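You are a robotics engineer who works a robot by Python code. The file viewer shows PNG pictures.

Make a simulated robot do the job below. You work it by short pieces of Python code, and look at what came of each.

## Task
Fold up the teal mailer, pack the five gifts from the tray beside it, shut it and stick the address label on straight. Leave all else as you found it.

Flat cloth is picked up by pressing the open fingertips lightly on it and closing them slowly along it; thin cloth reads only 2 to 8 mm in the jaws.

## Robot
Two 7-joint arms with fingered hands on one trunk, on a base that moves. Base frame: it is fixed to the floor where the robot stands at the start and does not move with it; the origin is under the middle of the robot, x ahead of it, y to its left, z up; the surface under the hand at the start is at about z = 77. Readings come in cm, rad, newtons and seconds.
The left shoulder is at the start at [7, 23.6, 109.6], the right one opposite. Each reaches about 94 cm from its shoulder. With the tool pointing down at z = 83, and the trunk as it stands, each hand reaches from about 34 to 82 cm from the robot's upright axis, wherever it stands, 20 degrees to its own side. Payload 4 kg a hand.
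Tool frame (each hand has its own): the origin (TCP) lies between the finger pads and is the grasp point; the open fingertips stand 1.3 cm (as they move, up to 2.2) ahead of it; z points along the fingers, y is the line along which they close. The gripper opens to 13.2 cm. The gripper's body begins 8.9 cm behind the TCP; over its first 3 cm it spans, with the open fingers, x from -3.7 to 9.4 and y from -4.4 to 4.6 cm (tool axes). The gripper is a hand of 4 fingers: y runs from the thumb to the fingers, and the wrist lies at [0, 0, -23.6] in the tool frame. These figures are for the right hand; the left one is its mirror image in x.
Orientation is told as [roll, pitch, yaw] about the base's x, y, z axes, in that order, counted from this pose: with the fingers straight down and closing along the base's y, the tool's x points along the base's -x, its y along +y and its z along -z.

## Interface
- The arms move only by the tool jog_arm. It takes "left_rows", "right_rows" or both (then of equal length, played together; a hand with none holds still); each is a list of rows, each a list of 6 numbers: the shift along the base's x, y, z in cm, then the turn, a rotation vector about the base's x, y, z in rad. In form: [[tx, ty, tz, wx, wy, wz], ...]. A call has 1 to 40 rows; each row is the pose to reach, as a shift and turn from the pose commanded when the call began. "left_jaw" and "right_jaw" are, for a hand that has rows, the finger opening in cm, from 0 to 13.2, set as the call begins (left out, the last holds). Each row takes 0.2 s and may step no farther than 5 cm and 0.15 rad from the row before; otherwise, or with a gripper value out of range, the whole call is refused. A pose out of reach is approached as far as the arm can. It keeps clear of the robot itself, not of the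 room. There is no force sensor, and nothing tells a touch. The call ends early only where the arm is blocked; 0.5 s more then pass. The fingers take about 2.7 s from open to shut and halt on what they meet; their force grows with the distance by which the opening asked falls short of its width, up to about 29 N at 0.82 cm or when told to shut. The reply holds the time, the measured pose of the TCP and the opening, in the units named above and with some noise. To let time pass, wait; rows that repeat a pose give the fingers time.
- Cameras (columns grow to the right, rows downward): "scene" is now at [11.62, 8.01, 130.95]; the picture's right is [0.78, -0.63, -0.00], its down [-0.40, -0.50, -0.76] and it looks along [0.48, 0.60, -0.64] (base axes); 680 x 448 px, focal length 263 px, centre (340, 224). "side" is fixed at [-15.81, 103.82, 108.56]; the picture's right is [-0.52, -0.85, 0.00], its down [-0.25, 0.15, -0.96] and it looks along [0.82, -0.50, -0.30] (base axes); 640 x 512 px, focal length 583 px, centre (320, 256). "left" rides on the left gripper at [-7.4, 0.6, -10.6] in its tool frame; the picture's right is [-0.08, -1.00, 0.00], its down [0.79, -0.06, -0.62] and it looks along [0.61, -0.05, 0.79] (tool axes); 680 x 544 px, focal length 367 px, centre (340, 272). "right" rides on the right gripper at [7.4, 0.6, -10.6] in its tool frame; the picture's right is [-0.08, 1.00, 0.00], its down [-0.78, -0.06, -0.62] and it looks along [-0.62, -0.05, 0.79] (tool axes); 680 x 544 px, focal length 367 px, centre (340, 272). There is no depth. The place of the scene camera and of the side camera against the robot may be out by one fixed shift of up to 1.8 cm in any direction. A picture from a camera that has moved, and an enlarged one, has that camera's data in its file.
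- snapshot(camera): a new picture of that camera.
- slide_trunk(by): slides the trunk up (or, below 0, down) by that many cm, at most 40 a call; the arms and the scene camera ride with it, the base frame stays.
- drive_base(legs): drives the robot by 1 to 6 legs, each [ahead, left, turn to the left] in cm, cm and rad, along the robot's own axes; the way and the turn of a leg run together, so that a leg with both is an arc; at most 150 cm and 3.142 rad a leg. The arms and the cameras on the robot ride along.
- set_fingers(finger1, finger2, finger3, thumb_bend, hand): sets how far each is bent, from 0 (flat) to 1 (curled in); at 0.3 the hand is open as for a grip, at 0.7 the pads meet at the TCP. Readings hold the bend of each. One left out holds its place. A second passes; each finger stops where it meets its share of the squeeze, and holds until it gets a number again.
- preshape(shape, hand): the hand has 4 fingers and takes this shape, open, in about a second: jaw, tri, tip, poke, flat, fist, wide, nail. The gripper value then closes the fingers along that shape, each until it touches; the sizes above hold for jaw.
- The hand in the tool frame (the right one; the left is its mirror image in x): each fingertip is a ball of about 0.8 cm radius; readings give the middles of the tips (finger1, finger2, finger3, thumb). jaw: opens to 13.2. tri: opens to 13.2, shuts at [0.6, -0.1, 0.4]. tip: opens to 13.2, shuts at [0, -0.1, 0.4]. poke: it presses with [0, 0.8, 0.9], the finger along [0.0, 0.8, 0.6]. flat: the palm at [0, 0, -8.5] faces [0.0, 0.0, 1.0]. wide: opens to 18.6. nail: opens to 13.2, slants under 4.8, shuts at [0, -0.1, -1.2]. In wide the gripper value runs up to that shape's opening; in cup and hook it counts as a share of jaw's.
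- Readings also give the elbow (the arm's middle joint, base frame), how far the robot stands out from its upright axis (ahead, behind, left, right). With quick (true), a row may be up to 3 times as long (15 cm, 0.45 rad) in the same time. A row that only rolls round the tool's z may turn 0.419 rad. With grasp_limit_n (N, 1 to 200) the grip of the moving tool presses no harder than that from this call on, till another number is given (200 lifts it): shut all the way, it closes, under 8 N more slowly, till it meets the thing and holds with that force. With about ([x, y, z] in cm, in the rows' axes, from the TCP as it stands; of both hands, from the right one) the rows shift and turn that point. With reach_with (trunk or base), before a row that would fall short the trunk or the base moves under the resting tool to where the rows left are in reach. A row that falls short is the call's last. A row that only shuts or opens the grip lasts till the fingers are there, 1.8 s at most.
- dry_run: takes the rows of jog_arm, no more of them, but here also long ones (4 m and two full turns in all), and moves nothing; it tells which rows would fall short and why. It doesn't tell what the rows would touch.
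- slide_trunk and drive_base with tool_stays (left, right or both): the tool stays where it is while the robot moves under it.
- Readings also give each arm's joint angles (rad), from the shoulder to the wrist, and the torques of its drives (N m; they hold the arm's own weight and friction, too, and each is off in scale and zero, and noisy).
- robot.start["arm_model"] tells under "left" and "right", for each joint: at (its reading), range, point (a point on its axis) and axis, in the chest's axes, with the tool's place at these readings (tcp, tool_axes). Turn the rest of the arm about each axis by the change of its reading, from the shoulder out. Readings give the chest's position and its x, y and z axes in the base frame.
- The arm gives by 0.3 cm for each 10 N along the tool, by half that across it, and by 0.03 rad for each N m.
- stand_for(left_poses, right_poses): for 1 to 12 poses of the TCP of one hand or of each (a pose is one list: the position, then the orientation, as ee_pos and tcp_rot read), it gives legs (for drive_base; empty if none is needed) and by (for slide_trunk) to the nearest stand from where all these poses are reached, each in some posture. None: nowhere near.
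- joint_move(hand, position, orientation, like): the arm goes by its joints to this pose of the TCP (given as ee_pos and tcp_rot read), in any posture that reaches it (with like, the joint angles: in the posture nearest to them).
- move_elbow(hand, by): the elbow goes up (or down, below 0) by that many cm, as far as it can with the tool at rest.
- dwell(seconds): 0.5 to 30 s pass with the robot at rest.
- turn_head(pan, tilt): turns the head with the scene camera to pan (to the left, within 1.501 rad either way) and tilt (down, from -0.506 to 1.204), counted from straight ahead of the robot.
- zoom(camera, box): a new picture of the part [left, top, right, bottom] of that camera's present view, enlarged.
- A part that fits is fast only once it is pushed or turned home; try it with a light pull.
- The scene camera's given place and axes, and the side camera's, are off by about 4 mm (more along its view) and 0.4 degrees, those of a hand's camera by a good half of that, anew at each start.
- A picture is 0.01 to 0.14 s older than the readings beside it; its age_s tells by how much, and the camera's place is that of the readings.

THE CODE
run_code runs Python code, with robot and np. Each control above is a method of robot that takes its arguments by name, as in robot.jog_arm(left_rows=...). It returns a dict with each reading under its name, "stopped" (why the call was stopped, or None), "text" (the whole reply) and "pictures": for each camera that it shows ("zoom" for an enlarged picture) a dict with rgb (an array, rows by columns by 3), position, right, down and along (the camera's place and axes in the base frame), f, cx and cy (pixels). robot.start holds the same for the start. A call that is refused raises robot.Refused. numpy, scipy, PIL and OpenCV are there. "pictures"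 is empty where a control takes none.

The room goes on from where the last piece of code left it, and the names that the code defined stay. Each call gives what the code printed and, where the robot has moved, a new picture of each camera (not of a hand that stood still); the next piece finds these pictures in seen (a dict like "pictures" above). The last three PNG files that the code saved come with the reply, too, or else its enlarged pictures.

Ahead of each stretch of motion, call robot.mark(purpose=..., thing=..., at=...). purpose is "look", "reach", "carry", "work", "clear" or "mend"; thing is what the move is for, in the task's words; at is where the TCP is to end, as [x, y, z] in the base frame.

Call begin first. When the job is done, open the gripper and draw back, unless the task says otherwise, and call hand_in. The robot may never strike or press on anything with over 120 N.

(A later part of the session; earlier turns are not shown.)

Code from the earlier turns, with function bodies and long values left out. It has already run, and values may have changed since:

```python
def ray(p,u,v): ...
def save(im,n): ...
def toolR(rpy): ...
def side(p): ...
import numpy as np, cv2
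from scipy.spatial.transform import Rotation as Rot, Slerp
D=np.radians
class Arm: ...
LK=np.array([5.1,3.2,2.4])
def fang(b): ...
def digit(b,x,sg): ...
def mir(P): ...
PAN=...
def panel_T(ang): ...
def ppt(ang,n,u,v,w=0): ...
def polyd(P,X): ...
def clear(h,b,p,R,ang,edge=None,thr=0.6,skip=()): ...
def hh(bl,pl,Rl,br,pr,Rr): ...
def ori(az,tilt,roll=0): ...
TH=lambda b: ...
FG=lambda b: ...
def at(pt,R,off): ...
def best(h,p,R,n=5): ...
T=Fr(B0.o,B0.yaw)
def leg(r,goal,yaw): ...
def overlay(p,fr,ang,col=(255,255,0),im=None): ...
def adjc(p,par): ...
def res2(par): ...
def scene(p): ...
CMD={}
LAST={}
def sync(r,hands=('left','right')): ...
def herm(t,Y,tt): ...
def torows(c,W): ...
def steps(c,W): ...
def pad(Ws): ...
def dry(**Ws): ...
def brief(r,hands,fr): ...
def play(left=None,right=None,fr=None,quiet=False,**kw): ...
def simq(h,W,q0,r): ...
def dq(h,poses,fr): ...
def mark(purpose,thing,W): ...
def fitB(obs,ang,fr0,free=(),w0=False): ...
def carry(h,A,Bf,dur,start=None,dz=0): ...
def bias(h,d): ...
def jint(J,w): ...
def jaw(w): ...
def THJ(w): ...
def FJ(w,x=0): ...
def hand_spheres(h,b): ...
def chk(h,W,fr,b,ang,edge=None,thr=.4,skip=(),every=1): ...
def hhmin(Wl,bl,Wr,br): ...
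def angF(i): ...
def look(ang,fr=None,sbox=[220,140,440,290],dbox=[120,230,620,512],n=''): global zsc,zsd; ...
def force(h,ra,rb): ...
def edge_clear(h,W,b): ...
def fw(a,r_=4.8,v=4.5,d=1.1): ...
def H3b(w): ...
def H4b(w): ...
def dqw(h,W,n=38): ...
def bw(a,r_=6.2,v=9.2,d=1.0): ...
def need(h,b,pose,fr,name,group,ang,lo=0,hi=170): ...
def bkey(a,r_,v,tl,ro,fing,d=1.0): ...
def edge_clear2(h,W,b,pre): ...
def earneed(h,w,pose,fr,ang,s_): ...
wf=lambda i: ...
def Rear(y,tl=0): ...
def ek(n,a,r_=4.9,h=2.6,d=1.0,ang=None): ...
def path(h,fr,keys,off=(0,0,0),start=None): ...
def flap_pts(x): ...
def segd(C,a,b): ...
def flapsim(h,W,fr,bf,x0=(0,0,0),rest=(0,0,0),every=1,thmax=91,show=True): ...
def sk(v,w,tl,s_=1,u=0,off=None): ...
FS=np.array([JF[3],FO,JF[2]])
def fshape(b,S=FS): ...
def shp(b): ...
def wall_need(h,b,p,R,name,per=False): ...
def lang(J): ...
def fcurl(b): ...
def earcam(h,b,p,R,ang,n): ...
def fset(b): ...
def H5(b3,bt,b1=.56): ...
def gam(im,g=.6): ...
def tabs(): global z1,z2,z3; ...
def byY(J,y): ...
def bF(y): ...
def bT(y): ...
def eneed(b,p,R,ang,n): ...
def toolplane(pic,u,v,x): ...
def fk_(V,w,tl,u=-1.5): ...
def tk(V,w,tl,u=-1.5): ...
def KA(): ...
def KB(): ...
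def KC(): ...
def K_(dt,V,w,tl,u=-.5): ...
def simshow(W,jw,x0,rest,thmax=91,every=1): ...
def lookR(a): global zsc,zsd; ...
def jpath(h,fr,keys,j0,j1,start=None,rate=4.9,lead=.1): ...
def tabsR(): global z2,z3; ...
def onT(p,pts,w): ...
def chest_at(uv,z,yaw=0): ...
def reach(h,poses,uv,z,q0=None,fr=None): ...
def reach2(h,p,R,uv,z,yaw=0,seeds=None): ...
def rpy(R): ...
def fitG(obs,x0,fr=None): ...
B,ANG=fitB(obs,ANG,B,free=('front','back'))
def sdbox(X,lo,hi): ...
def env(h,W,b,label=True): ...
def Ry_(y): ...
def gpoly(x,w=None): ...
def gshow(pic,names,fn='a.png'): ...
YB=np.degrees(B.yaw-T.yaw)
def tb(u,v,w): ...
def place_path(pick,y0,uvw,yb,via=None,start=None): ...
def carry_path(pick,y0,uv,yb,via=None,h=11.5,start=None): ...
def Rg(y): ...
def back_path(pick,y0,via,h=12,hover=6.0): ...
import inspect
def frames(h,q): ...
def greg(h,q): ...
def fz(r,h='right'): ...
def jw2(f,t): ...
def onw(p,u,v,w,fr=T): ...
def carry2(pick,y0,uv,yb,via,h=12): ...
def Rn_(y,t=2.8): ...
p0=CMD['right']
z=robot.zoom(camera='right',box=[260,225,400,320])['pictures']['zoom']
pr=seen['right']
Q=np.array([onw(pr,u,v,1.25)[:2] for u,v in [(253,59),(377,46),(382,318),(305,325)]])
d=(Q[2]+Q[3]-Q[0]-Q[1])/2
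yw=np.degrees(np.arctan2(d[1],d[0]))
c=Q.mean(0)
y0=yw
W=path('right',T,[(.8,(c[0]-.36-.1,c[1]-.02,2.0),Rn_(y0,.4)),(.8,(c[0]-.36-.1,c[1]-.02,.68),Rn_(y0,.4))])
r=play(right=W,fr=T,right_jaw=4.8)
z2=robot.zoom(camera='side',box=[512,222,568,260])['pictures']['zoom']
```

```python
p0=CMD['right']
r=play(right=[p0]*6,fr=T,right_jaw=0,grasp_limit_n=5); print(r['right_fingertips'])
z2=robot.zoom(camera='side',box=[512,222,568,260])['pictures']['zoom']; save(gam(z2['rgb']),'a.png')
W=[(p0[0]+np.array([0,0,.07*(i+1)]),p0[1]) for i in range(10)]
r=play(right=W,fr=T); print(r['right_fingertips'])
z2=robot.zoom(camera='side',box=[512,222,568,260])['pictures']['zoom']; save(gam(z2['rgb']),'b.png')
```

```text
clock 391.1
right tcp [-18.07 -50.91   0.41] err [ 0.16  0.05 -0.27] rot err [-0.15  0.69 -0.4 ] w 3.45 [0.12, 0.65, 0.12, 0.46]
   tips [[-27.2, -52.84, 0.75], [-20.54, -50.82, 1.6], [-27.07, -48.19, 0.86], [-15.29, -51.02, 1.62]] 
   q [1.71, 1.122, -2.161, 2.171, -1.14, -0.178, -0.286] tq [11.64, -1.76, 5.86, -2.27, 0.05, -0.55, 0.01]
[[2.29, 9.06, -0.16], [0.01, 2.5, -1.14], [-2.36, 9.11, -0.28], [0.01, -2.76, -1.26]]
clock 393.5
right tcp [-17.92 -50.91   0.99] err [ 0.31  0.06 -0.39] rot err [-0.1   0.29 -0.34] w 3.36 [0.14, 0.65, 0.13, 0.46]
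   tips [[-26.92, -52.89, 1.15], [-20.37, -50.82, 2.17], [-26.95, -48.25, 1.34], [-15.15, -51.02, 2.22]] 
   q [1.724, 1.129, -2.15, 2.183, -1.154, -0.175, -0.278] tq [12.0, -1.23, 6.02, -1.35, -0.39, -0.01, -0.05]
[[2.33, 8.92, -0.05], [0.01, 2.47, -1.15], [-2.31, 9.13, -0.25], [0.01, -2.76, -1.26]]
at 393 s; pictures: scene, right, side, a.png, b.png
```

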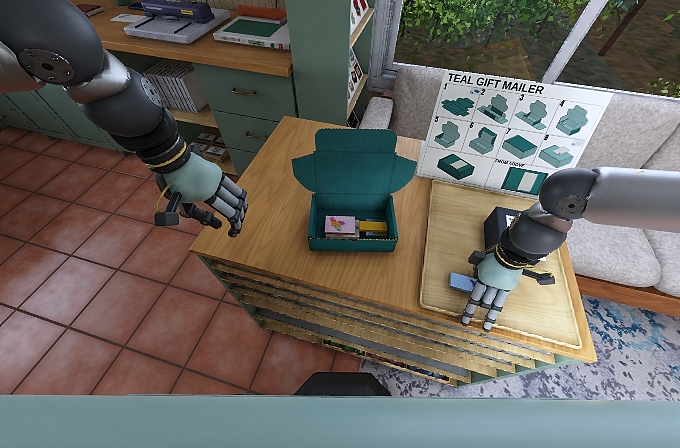

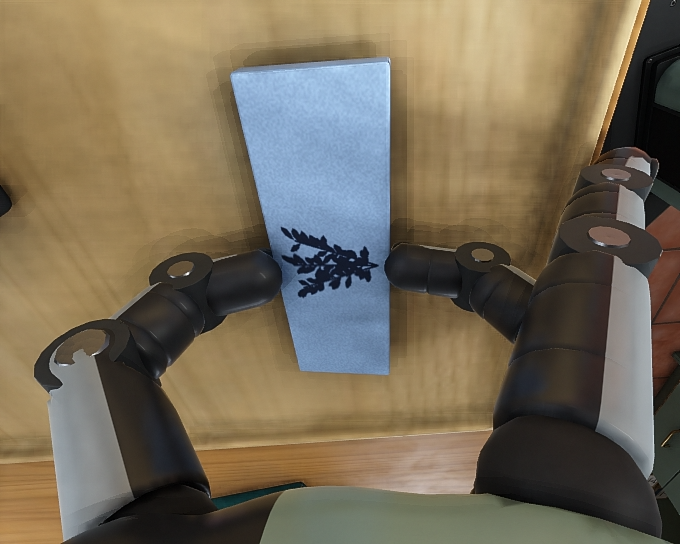

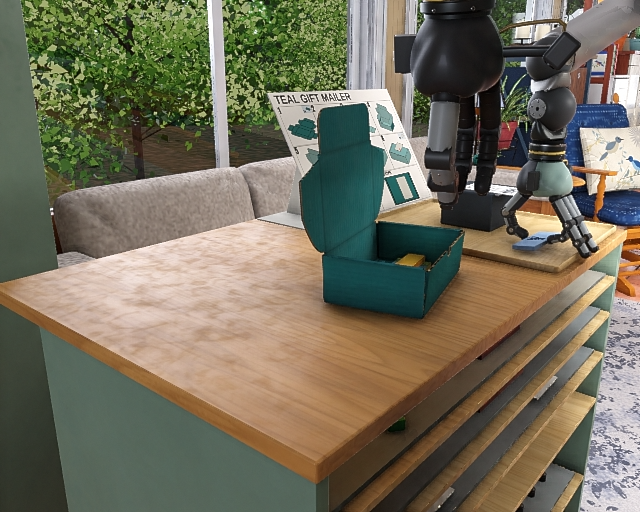

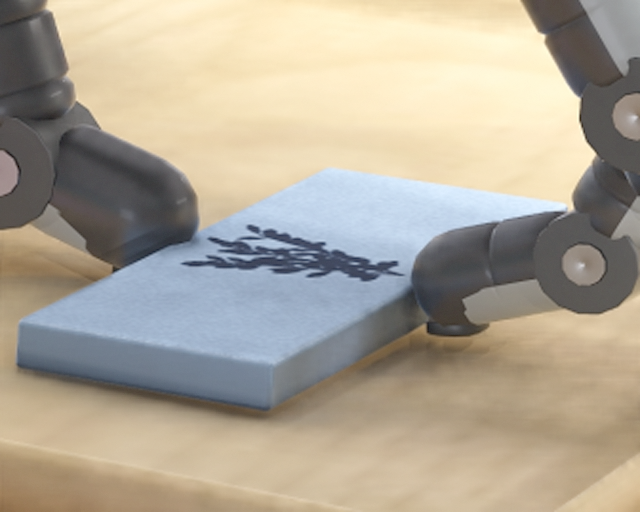

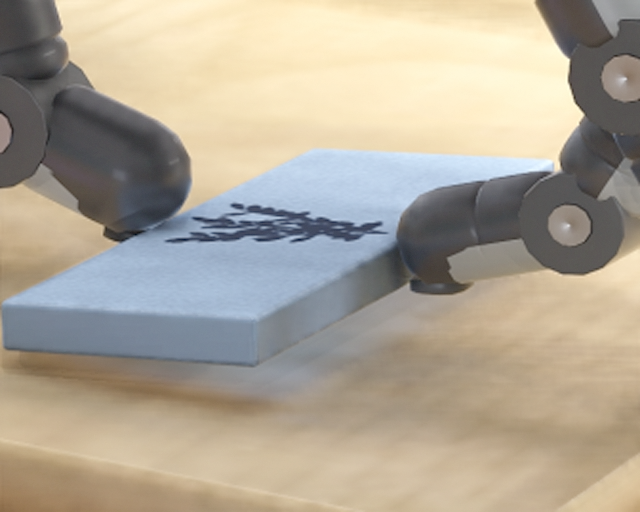

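```python
za=robot.zoom(camera='right',box=[200,190,470,400])['pictures']['zoom']
p=T.l(CMD['right'][0])
W=path('right',T,[(1.4,p+[0,0,2.6],Rn_(y0,.4))])
robot.mark(purpose='carry',thing='blue gift',at=[float(v) for v in T.w(np.array(tb(-.2,0,2.5)))])
r=play(right=W,fr=T); print(r['right_fingertips'])
z2=robot.zoom(camera='side',box=[512,208,568,246])['pictures']['zoom']; save(gam(z2['rgb']),'b.png')
zb=robot.zoom(camera='right',box=[200,190,470,400])['pictures']['zoom']; save(np.hstack([za['rgb'],zb['rgb']]),'a.png')
```

```text
clock 395.0
right tcp [-17.96 -50.91   3.68] err [ 0.26  0.05 -0.3 ] rot err [-0.1   0.29 -0.34] w 3.33 [0.16, 0.65, 0.13, 0.46]
   tips [[-26.73, -52.88, 3.75], [-20.42, -50.83, 4.86], [-26.99, -48.26, 4.03], [-15.19, -51.03, 4.91]] 
   q [1.815, 1.15, -2.157, 2.231, -1.208, -0.12, -0.246] tq [10.93, -2.39, 5.85, -1.31, -0.47, 0.38, 0.05]
[[2.3, 8.69, 0.04], [0.01, 2.47, -1.15], [-2.31, 9.13, -0.25], [0.01, -2.76, -1.26]]
at 395 s; pictures: scene, right, side, b.png, a.png
```

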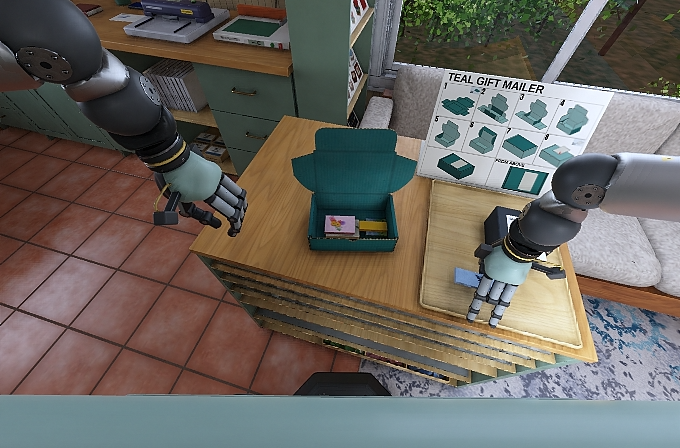

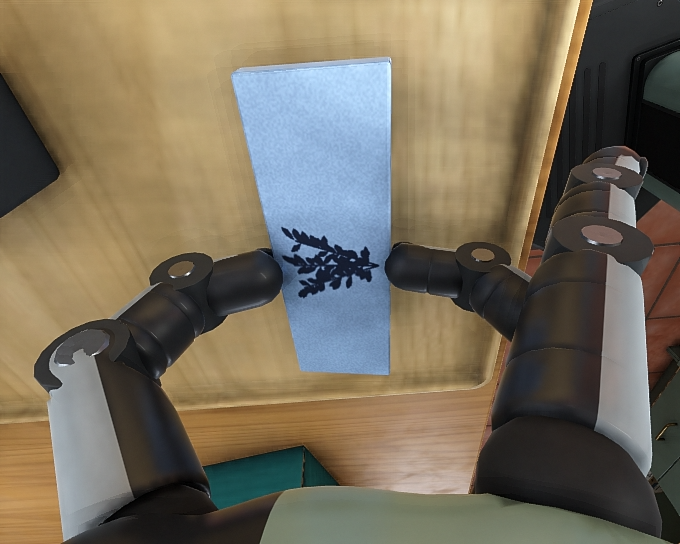

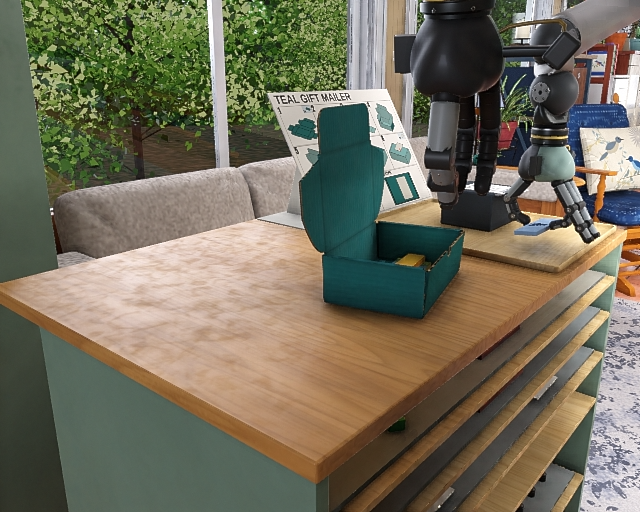

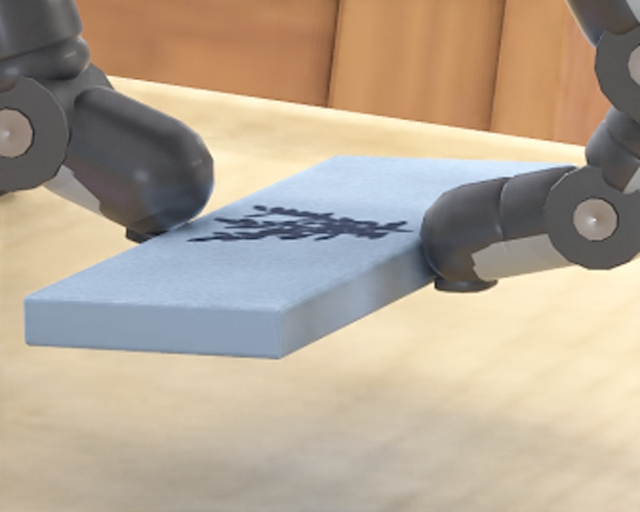

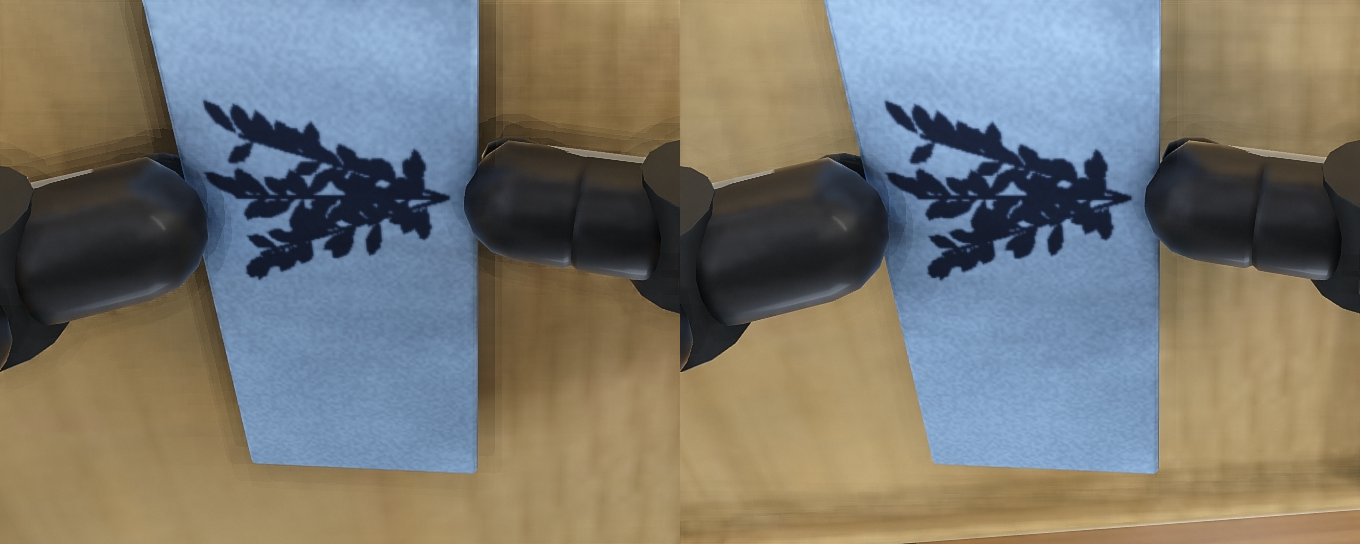

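```python
zk=robot.zoom(camera='side',box=[495,175,605,250])['pictures']['zoom']; save(gam(zk['rgb']),'b.png')
zh=robot.snapshot(camera='right')['pictures']['right']
pT=np.array(r['right_ee_pos']); RT=toolR(r['right_tcp_rot'])
def tx(p,u,v,x):
    o,d=ray(p,u,v); o=(o-pT)@RT; d=d@RT; return (o+d*(x-o[0])/d[0]).round(2)
for n,(u,v,x) in dict(thd=(180,269,1.05),thm=(80,344,1.15),f2d=(483,255,1.0),f1d=(607,173,3.3),f1m=(600,235,3.3)).items(): print(n,tx(zh,u,v,x))
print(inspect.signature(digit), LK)
print(FS if 'FS' in globals() else '')
```

```text
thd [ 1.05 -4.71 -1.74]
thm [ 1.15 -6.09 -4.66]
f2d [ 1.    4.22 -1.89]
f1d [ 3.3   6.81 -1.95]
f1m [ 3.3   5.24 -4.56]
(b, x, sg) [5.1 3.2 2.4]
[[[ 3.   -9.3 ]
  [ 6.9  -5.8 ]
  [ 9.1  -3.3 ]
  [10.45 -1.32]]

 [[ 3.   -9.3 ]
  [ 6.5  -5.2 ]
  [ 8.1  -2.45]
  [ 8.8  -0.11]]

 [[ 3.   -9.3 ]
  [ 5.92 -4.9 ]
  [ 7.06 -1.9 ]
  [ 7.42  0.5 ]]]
at 395 s; pictures: b.png
```

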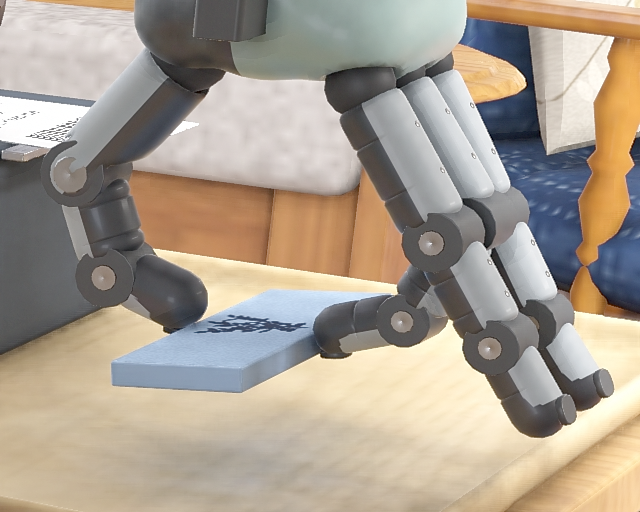

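```python
zs_=side(zk)
for n,(u,v,x) in dict(f3m=(431,243,-3.3),f3d=(489,349,-3.3),f3T=(531,408,-2.3),f2d=(401,322,-1),f2T=(337,327,0),thd=(103,278,-1.05),thm=(68,173,-1.15),thT=(178,298,0)).items(): print(n,tx(zs_,u,v,x))
r_=robot.dry_run(right_rows=[[0,0,0,0,0,0]]); print(r_['text'])
```

```text
f3m [-3.3   5.89 -4.7 ]
f3d [-3.3   7.82 -1.9 ]
f3T [-2.3   8.84 -0.14]
f2d [-1.    4.52 -1.73]
f2T [ 0.    2.32 -1.04]
thd [-1.05 -4.65 -1.71]
thm [-1.15 -6.03 -4.87]
thT [ 0.   -2.64 -1.18]
every row is in reach
right fingertips at the last pose, as now bent (base frame): [[43.0, 13.1, 80.7], [48.3, 17.2, 81.8], [41.2, 17.4, 80.9], [53.3, 18.7, 81.8]]
at 395 s; pictures: scene, side
```

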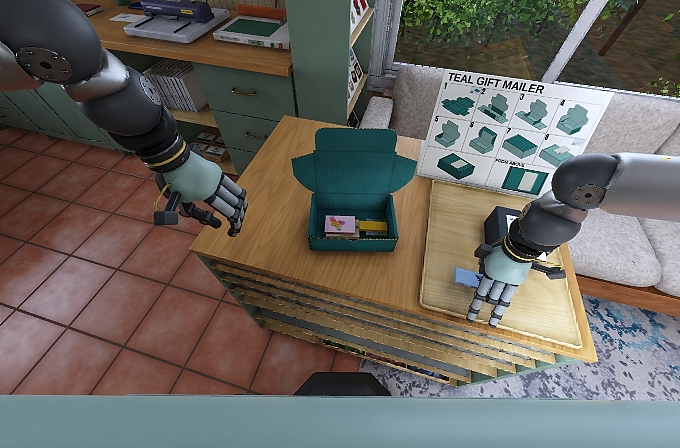

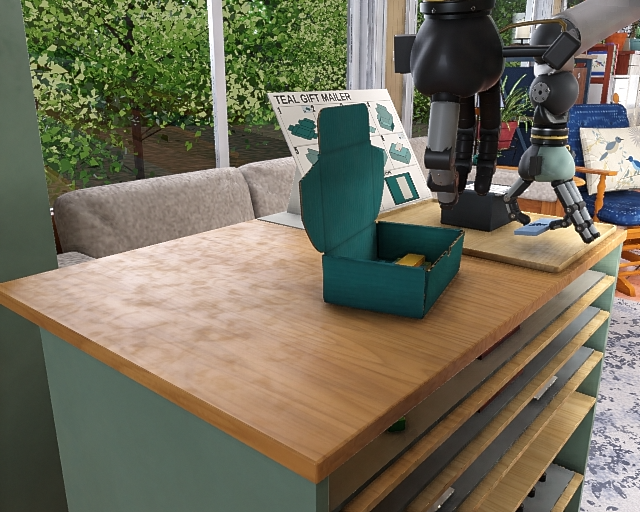

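```python
def nailshape(f=((5.6,-4.65),(7.4,-1.9),(8.7,0))):
    F=np.array([(3,-9.3)]+list(f)); return [F,np.array([(3,-9.3),(4.4,-4.8),(4.45,-1.8),(2.45,-1.15)]),F,np.array([(-3.1,-9.3),(-6.05,-4.8),(-4.7,-1.72),(-2.75,-1.25)])]
p=T.l(CMD['right'][0]); y1=YB+90
W=path('right',T,[(1.2,p+[1.0,4,6.3],Rn_(y0+2,.4)),(1.6,tb(-2.5,-14,11),Rn_(y0+.7*(y1-y0),.4)),(1.5,tb(-1.2,-1.2,10),Rn_(y1-.5,.4)),(1.0,tb(-1.0,.3,7.2),Rn_(y1,.4))])
e=env('right',W,nailshape()); print(len(W),e)
print([B.l(p).round(1).tolist() for p,R in W])
if all(v[0]>.45 for v in e.values()):
    r=play(right=W,fr=B); print(r['right_fingertips'])
    z2=robot.zoom(camera='side',box=[340,170,480,290])['pictures']['zoom']; save(gam(z2['rgb']),'b.png')
```

```text
27 {'lid': (1.58, 'thm', 26), 'front': (1.44, 'f1d', 26)}
[[-17.1, -29.0, 4.4], [-16.9, -28.5, 5.5], [-16.6, -27.9, 7.0], [-16.2, -27.2, 8.5], [-15.8, -26.3, 9.7], [-15.2, -25.5, 10.3], [-14.4, -24.5, 10.4], [-13.0, -23.3, 10.6], [-11.2, -21.9, 10.7], [-9.3, -20.4, 10.8], [-7.3, -18.8, 10.9], [-5.4, -17.1, 11.0], [-3.7, -15.5, 11.0], [-2.5, -14.0, 11.0], [-1.7, -12.3, 11.0], [-1.3, -10.4, 10.9], [-1.0, -8.3, 10.8], [-1.0, -6.2, 10.7], [-1.1, -4.3, 10.5], [-1.2, -2.6, 10.3], [-1.2, -1.5, 10.1], [-1.2, -1.0, 9.8], [-1.1, -0.5, 9.2], [-1.1, -0.1, 8.5], [-1.0, 0.1, 7.7], [-1.0, 0.3, 7.3], [-1.0, 0.3, 7.2]]
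clock 401.5
right tcp [-0.56  0.27  6.95] err [ 0.44 -0.03 -0.25] rot err [-0.17  0.23 -0.21] w 3.33 [0.16, 0.65, 0.13, 0.46]
   tips [[-9.24, -2.04, 7.04], [-3.02, 0.27, 8.13], [-9.68, 2.61, 7.29], [2.21, 0.25, 8.18]] 
   q [1.758, 0.164, -2.004, 1.501, -1.168, 0.222, -0.222] tq [20.37, 1.37, 6.43, -3.62, -0.41, 0.39, 0.06]
[[2.34, 8.67, 0.01], [0.01, 2.47, -1.15], [-2.31, 9.13, -0.25], [0.01, -2.76, -1.26]]
at 402 s; pictures: scene, right, side, b.png
```

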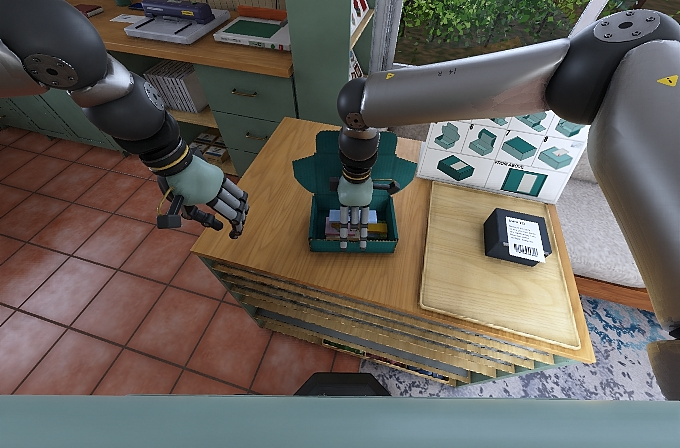

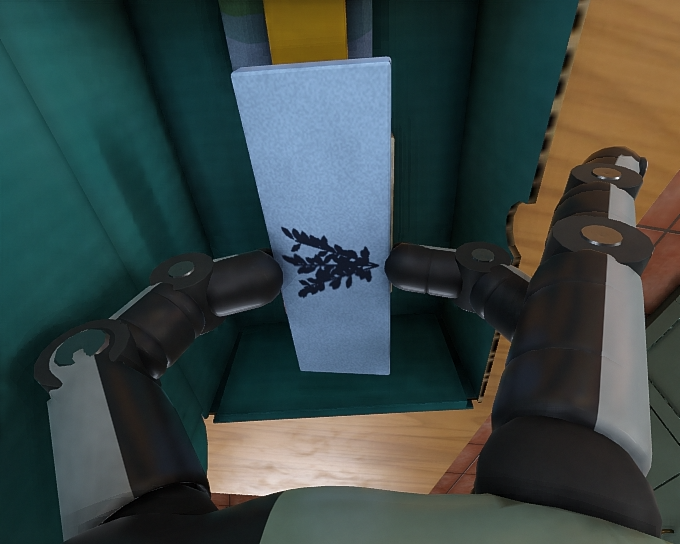

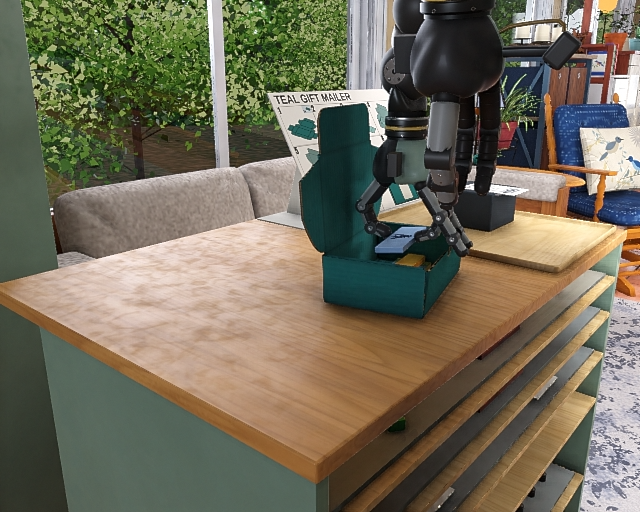

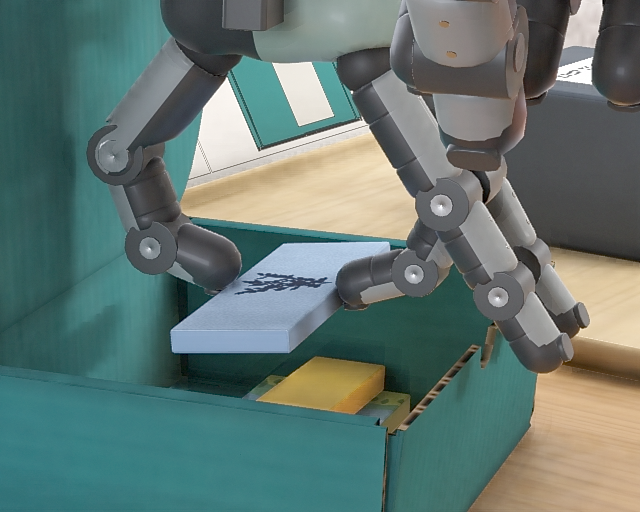

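```python
W=path('right',T,[(1.2,tb(-1.1,1.3,6.0),Rn_(y1,.4))])
r=play(right=W,fr=B,grasp_limit_n=2.5); print(r['right_fingertips'])
z2=robot.zoom(camera='side',box=[340,170,480,290])['pictures']['zoom']; save(gam(z2['rgb']),'b.png')
```

```text
clock 403.1
right tcp [-0.87  1.23  5.75] err [ 0.23 -0.07 -0.25] rot err [-0.17  0.23 -0.21] w 3.33 [0.08, 0.64, 0.07, 0.46]
   tips [[-10.52, -1.06, 6.57], [-3.45, 1.29, 6.75], [-10.55, 3.56, 6.49], [1.84, 1.24, 7.01]] 
   q [1.735, 0.136, -2.007, 1.477, -1.157, 0.209, -0.215] tq [19.81, 1.39, 6.46, -3.56, -0.44, 0.24, 0.08]
[[2.33, 9.65, -0.71], [-0.05, 2.59, -0.97], [-2.29, 9.69, -0.64], [-0.01, -2.7, -1.29]]
at 403 s; pictures: scene, right, side, b.png
```

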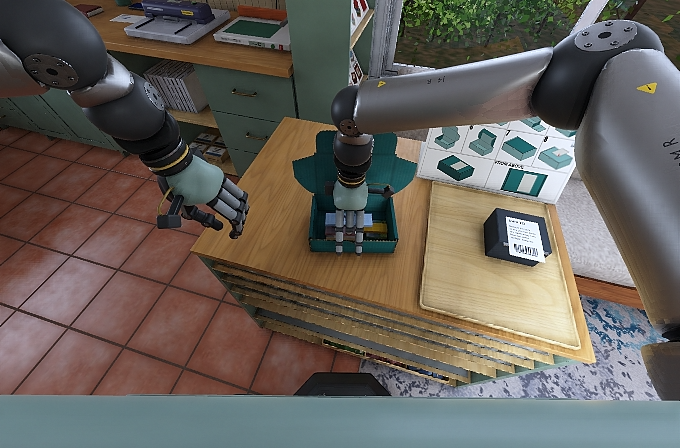

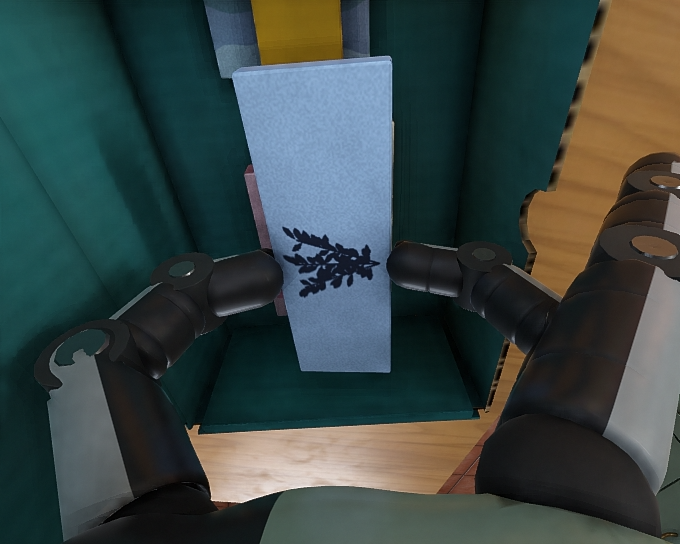

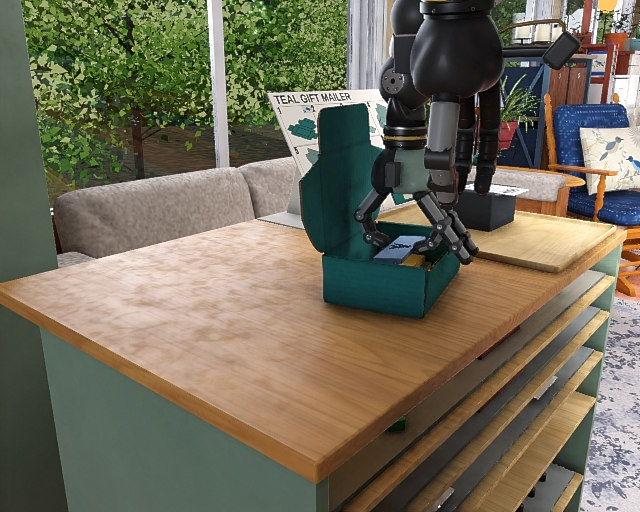

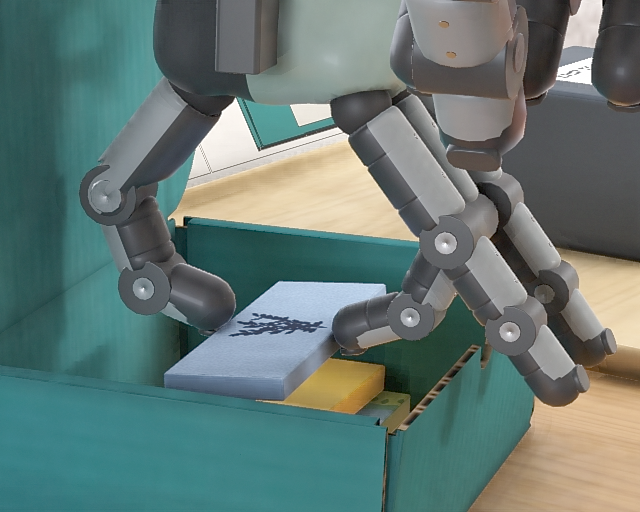

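```python
pT=np.array(r['right_ee_pos']); RT=toolR(r['right_tcp_rot']); zs_=side(z2)
for n,(u,v,x) in dict(f3m=(446,241,-3.3),f3d=(509,330,-3.3),f3T=(556,384,-2.3),f2d=(409,317,-1),thd=(143,287,-1.05),thm=(105,193,-1.15)).items(): print(n,tx(zs_,u,v,x))
pr=seen['right']
print('front wall top',[onw(pr,u,v,6.75,B)[:2].round(2) for u,v in [(597,10),(553,185),(492,400),(604,10),(560,185)]])
SH=nailshape(((6.3,-5.1),(8.4,-2.45),(9.65,-.68)))
for u in (-1.0,-.8,-.6):
  for w in (4.5,4,3.5,3,2.6):
    print(u,w,env('right',[(T.w(np.array(tb(u,1.2,w))),T.R@Rn_(y1,.4))],SH))
```

```text
f3m [-3.3   6.15 -5.04]
f3d [-3.3   8.24 -2.41]
f3T [-2.3   9.59 -0.54]
f2d [-1.    4.51 -1.79]
thd [-1.05 -4.65 -1.83]
thm [-1.15 -6.02 -4.99]
front wall top [array([-6.89, -5.23]), array([-7.04, -1.23]), array([-7.12,  9.22]), array([-7.04, -5.22]), array([-7.24, -1.21])]
-1.0 4.5 {'front': (0.46, 'f2d', 0), 'lid': (1.35, 'thm', 0)}
-1.0 4 {'front': (0.44, 'f2d', 0), 'back': (1.97, 'thm', 0), 'lid': (1.31, 'thm', 0)}
-1.0 3.5 {'front': (0.3, 'f3m', 0), 'back': (1.66, 'thm', 0), 'lid': (1.27, 'thm', 0)}
-1.0 3 {'front': (-0.09, 'f3m', 0), 'back': (1.41, 'thm', 0), 'lid': (1.23, 'thm', 0)}
-1.0 2.6 {'front': (-0.3, 'f3m', 0), 'back': (1.26, 'thm', 0), 'lid': (1.19, 'thm', 0)}
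-0.8 4.5 {'front': (0.66, 'f2d', 0), 'lid': (1.15, 'thm', 0)}
-0.8 4 {'front': (0.39, 'f3m', 0), 'back': (1.83, 'thm', 0), 'lid': (1.11, 'thm', 0)}
-0.8 3.5 {'front': (0.2, 'f3m', 0), 'back': (1.5, 'thm', 0), 'lid': (1.07, 'thm', 0)}
-0.8 3 {'front': (-0.23, 'f3m', 0), 'back': (1.23, 'thm', 0), 'lid': (1.03, 'thm', 0)}
-0.8 2.6 {'front': (-0.48, 'f3m', 0), 'back': (1.07, 'thm', 0), 'lid': (0.99, 'thm', 0)}
-0.6 4.5 {'front': (0.52, 'f3d', 0), 'back': (1.9, 'thm', 0), 'lid': (0.95, 'thm', 0)}
-0.6 4 {'front': (0.23, 'f3m', 0), 'back': (1.65, 'thm', 0), 'lid': (0.91, 'thm', 0)}
-0.6 3.5 {'front': (0.0, 'f3m', 0), 'back': (1.34, 'thm', 0), 'lid': (0.87, 'thm', 0)}
-0.6 3 {'front': (-0.34, 'f3m', 0), 'back': (1.06, 'thm', 0), 'lid': (0.83, 'thm', 0)}
-0.6 2.6 {'front': (-0.65, 'f3m', 0), 'back': (0.88, 'thm', 0), 'lid': (0.79, 'thm', 0)}
at 403 s; pictures: none, as the robot has not moved
```

```python
W=path('right',T,[(1.2,tb(-1.27,1.3,3.68),Rn_(y1,.4))])
r=play(right=W,fr=B,grasp_limit_n=1.6); print(r['right_fingertips'])
z2=robot.zoom(camera='side',box=[340,170,480,290])['pictures']['zoom']; save(gam(z2['rgb']),'a.png')
W=path('right',T,[(.6,tb(-.9,1.3,3.8),Rn_(y1,.4)),(.7,tb(-.85,1.3,6.5),Rn_(y1,.4)),(.7,tb(-1.6,.5,10.5),Rn_(y1,.4))])
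mark('clear','blue gift',W)
r=play(right=W,fr=B,right_jaw=4.4,grasp_limit_n=12); print(r['right_fingertips'])
zb=robot.zoom(camera='scene',box=[290,170,420,265])['pictures']['zoom']; save(gam(zb['rgb']),'b.png')
```

```text
clock 404.8
right tcp [-1.03  1.15  3.3 ] err [ 0.24 -0.15 -0.38] rot err [-0.17  0.23 -0.21] w 3.38 [0.09, 0.65, 0.06, 0.45]
   tips [[-10.68, -1.14, 4.12], [-3.43, 1.17, 4.4], [-10.71, 3.48, 4.04], [1.76, 1.13, 4.57]] 
   q [1.695, 0.127, -2.025, 1.459, -1.133, 0.18, -0.22] tq [19.74, 0.74, 6.43, -3.79, -0.29, 0.2, 0.12]
[[2.33, 9.65, -0.71], [-0.01, 2.41, -1.07], [-2.29, 9.69, -0.64], [0.01, -2.78, -1.3]]
clock 408.1
right tcp [-1.06  0.54 10.01] err [ 0.54  0.04 -0.49] rot err [-0.17  0.23 -0.21] w 4.23 [0.01, 0.6, 0.05, 0.42]
   tips [[-11.24, -1.73, 11.4], [-4.04, 0.62, 11.04], [-10.77, 2.86, 10.96], [2.1, 0.48, 11.18]] 
   q [1.801, 0.182, -1.951, 1.543, -1.223, 0.246, -0.202] tq [19.29, 0.8, 6.52, -4.07, -0.47, 0.42, 0.03]
[[2.31, 10.19, -1.27], [-0.07, 2.99, -1.0], [-2.28, 9.73, -0.85], [0.05, -3.14, -1.2]]
at 408 s; pictures: scene, right, side, a.png, b.png
```

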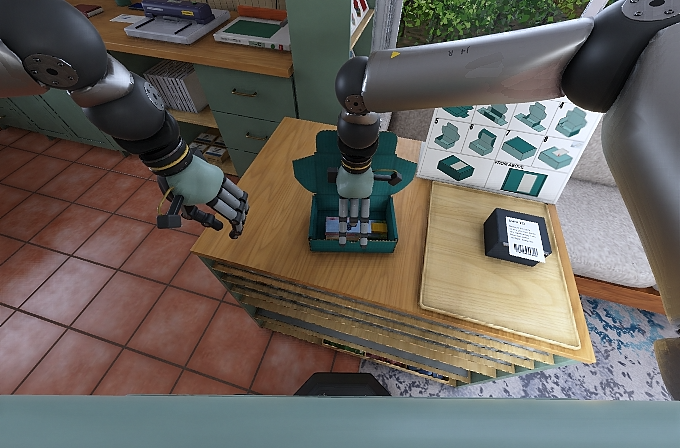

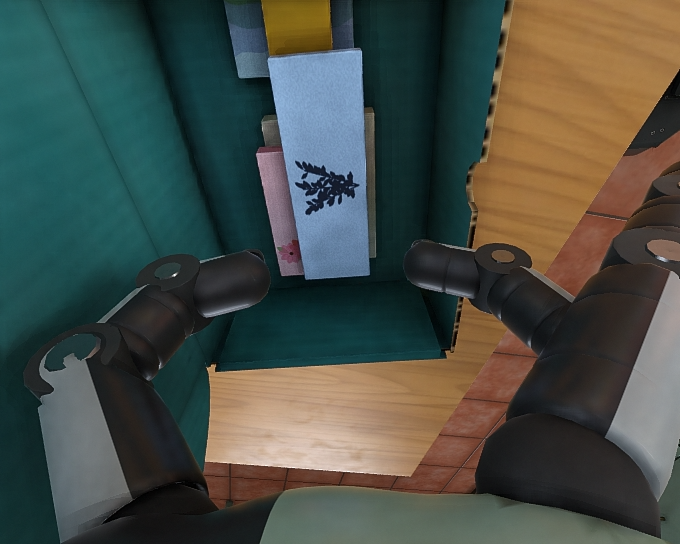

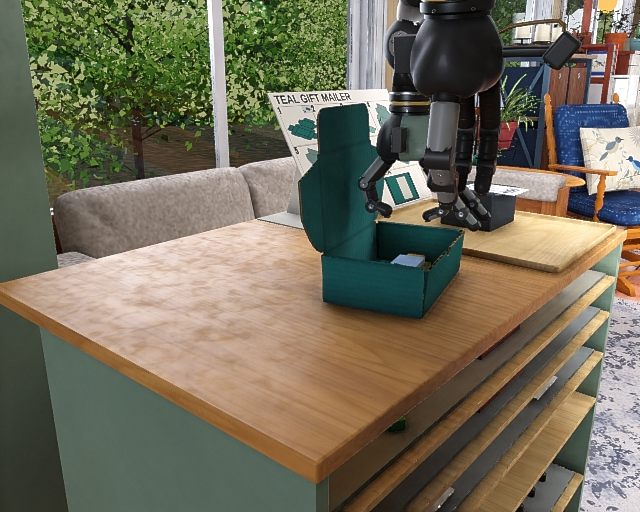

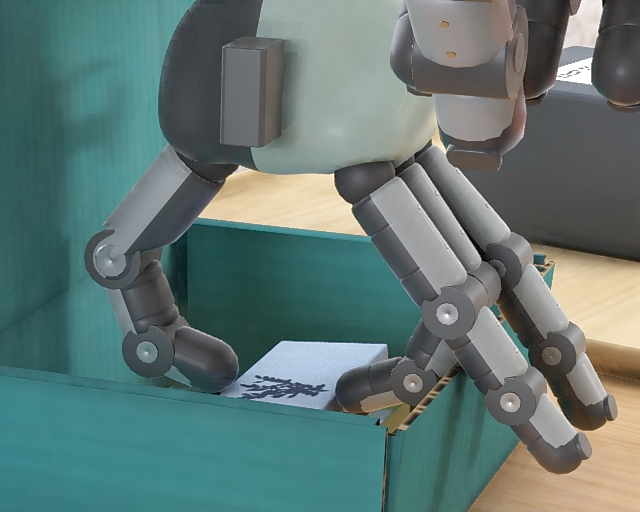

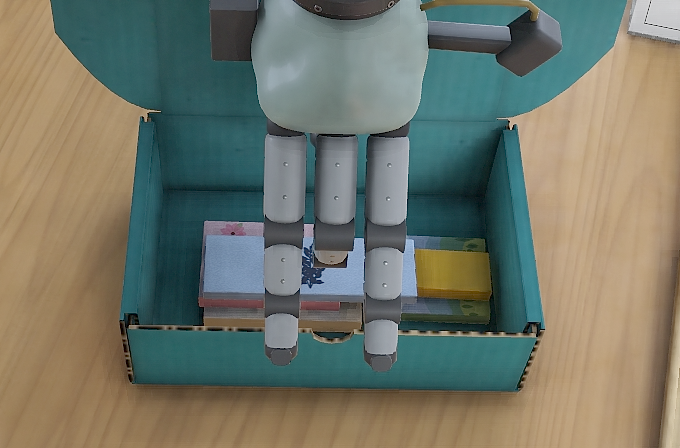

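```python
print(ANG)
for n,v in PAN.items():
    if n in('back','lid','tuck','dL','dR','front'): print(n,v[0],np.round(v[1],2),np.round(v[2],2),np.round(v[3],2).tolist())
zc=robot.zoom(camera='scene',box=[420,85,600,205])['pictures']['zoom']; save(zc['rgb'],'a.png')
zl=robot.zoom(camera='scene',box=[275,115,440,260])['pictures']['zoom']; save(overlay(scene(zl),B,ANG,im=gam(zl['rgb'])),'b.png')
zl2=robot.zoom(camera='side',box=[260,90,500,330])['pictures']['zoom']; save(overlay(side(zl2),B,ANG,im=gam(zl2['rgb'])),'c.png')
```

```text
{'front': 87.2, 'back': 84.5, 'lid': 0.7, 'eBL': 90, 'eFL': 90, 'eFR': 90, 'eBR': 90, 'oL': 90, 'sL': 90, 'iL': 90, 'oR': 90, 'sR': 90, 'iR': 90}
front base [-6.9  0. ] [0 1] [[-6.9, -10.5], [-6.9, 10.5], [-13.35, 10.5], [-13.35, -10.5]]
back base [6.9 0. ] [ 0 -1] [[6.9, -10.5], [6.9, 10.5], [13.35, 10.5], [13.35, -10.5]]
lid back [13.35  0.  ] [ 0 -1] [[13.35, -9.7], [13.35, 9.7], [26.75, 9.7], [26.75, -9.7]]
tuck lid [26.75  0.  ] [ 0 -1] [[26.75, -9.3], [26.75, 9.3], [31.0, 9.2], [32.5, 7.5], [32.5, -7.5], [31.0, -9.2]]
dL lid [0.  9.7] [1 0] [[13.5, 9.7], [13.9, 11.0], [15.1, 12.5], [16.8, 13.95], [19.3, 15.3], [24.15, 15.3], [26.1, 9.7]]
dR lid [ 0.  -9.7] [-1  0] [[13.5, -9.7], [13.9, -11.0], [15.1, -12.5], [16.8, -13.95], [19.3, -15.3], [24.15, -15.3], [26.1, -9.7]]
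at 408 s; pictures: a.png, b.png, c.png
```

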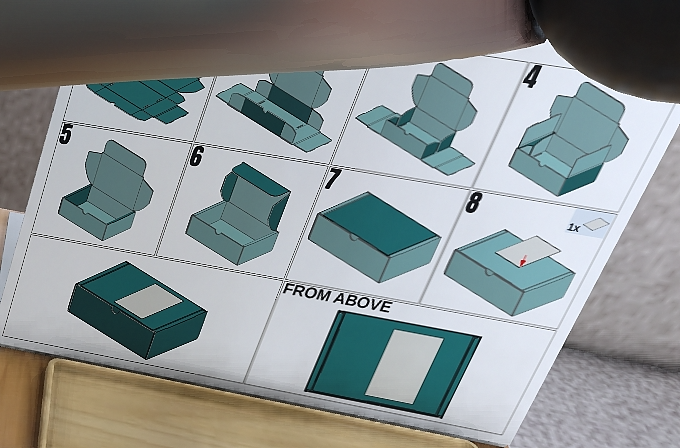

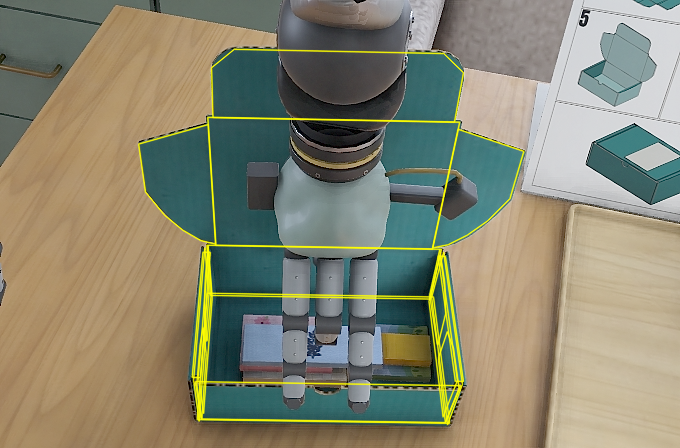

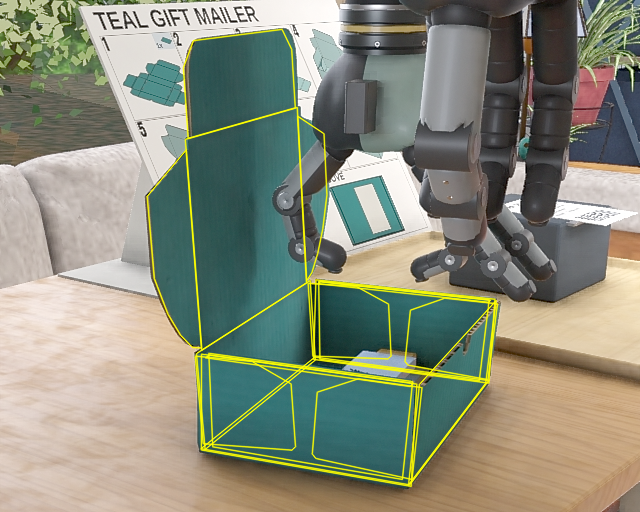

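```python
import re
def angs(th=0,phi=None,tau=0,A=None):
    a=dict(A or ANG); a['dL']=a['dR']=th; a['tuck']=tau
    if phi is not None: a['lid']=180-a['back']-phi
    return a
def flap_pose(h,th=0,phi=None,back=0,s=9.6,d=3.5,lam=28,A=None,off=0):
    n,m=('dR',-1) if h=='right' else ('dL',1); Rp,t=panel_T(angs(th,phi,A=A))[n]
    z=np.array([-np.cos(D(lam)),-m*np.sin(D(lam)),0]); y=np.array([0,0,1.]); Rl=np.c_[np.cross(y,z),y,z]
    return Rp@(np.array([13.35+s,m*(9.7+d),off])-back*z)+t,Rp@Rl
def W_(fr,P): return [(fr.w(p),fr.R@R) for p,R in P]
def ease(n): t=np.arange(1,n+1)/n; return t*t*(3-2*t)
PHI0=180-ANG['back']-ANG['lid']
print('now',env('right',[(np.array(LAST['r']['right_ee_pos']),toolR(LAST['r']['right_tcp_rot']))],jaw(13.2)))
for h in ('right','left'):
    for th,ph in ((0,None),(45,None),(96,None),(96,70),(96,50),(96,40)):
        p,R=flap_pose(h,th,ph); print(h,th,ph,p.round(1),R[:,2].round(2),clear(h,jaw(.3),p,R,angs(th,ph),thr=.8,skip=('dL','dR')))
print(hh(jaw(.3),*flap_pose('left',96,40),jaw(.3),*flap_pose('right',96,40)),hh(jaw(4),*flap_pose('left',96,40),jaw(4),*flap_pose('right',96,40)))
pR,RR_=flap_pose('right',back=6); pL,RL_=flap_pose('left',back=6); c0=B.R.T@CMD['right'][1]; l0=B.R.T@CMD['left'][1]
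sl=lambda A,C,f: A@Rot.from_rotvec(f*Rot.from_matrix(A.T@C).as_rotvec()).as_matrix()
Wr=path('right',B,[(1.2,(-1.5,-9,15.5),sl(c0,RR_,.35)),(1.0,(3.5,-17,21.5),sl(c0,RR_,.85)),(.7,pR,RR_),(1.1,*flap_pose('right'))])
Wl=path('left',B,[(1.7,(-1,20.5,22.5),sl(l0,RL_,.7)),(1.2,pL,RL_),(1.1,*flap_pose('left'))])
print(len(Wr),len(Wl)); chk('right',Wr,B,jaw(4),ANG,thr=1.0); chk('left',Wl,B,jaw(4),ANG,thr=1.0); print(env('right',Wr,jaw(8)))
SEQ=[(96*f,None) for f in np.linspace(0,1,7)[1:]]+[(96,PHI0+(40-PHI0)*f) for f in np.linspace(0,1,7)[1:]]
rowsR=torows(CMD['right'],Wr[3::4]+W_(B,[flap_pose('right',*x) for x in SEQ])); rowsL=torows(CMD['left'],Wl[3::4]+W_(B,[flap_pose('left',*x) for x in SEQ]))
print(robot.dry_run(right_rows=rowsR)['text']); print(robot.dry_run(left_rows=rowsL)['text'])
```

```text
now {'lid': (0.28, 'thT', 0)}
right 0 None [  8.3 -13.2  16.1] [-0.07  0.47 -0.88] {'lid': ('f3T', 0.6)}
right 45 None [  5.9 -12.2  16.3] [ 0.26  0.33 -0.91] {'lid': ('f3T', 0.6)}
right 96 None [ 4.9 -9.3 16.4] [ 0.39 -0.05 -0.92] {'lid': ('f3T', 0.18)}
right 96 70 [ 1.  -9.3 14.4] [ 0.74 -0.05 -0.67] {'lid': ('f3T', 0.18)}
right 96 50 [-1.3 -9.3 11.7] [ 0.93 -0.05 -0.38] {'lid': ('f3T', 0.18)}
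right 96 40 [-2.1 -9.3 10.1] [ 0.98 -0.05 -0.21] {'lid': ('f3T', 0.18)}
left 0 None [ 8.3 13.2 16.1] [-0.07 -0.47 -0.88] {'lid': ('f3T', 0.6)}
left 45 None [ 5.9 12.2 16.3] [ 0.26 -0.33 -0.91] {'lid': ('f3T', 0.6)}
left 96 None [ 4.9  9.3 16.4] [ 0.39  0.05 -0.92] {'lid': ('f3T', 0.18)}
left 96 70 [ 1.   9.3 14.4] [ 0.74  0.05 -0.67] {'lid': ('f3T', 0.18)}
left 96 50 [-1.3  9.3 11.7] [ 0.93  0.05 -0.38] {'lid': ('f3T', 0.18)}
left 96 40 [-2.1  9.3 10.1] [ 0.98  0.05 -0.21] {'lid': ('f3T', 0.18)}
('wrist', 'wrist', 7.4) ('f1m', 'f1m', 6.4)
20 25
{'dR': (1.83, 'thT', 8)}
right hand would fall short: row 16, 17 (row 16: joint 3, 5 at its end (1 is at the shoulder); short by 1.1 cm and 0.122 rad; another posture of the arm reaches the last pose; with reach_with the robot looks for a place from which the rows are in reach)
right fingertips at the last pose, as now bent (base frame): [[45.7, 50.9, 85.6], [49.9, 44.8, 87.2], [47.2, 50.9, 89.9], [52.8, 39.4, 86.7]]
left hand would fall short: row 12, 13, 14, 17, 18 (row 12: the arm would meet the other arm; short by 0.3 cm and 0.087 rad; another posture of the arm reaches the last pose; with reach_with the robot looks for a place from which the rows are in reach)
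left fingertips at the last pose, as now bent (base frame): [[42.9, 56.4, 84.7], [43.1, 56.8, 86.9], [43.4, 57.2, 89.1], [40.7, 59.7, 86.6]]
at 408 s; pictures: scene, side
```

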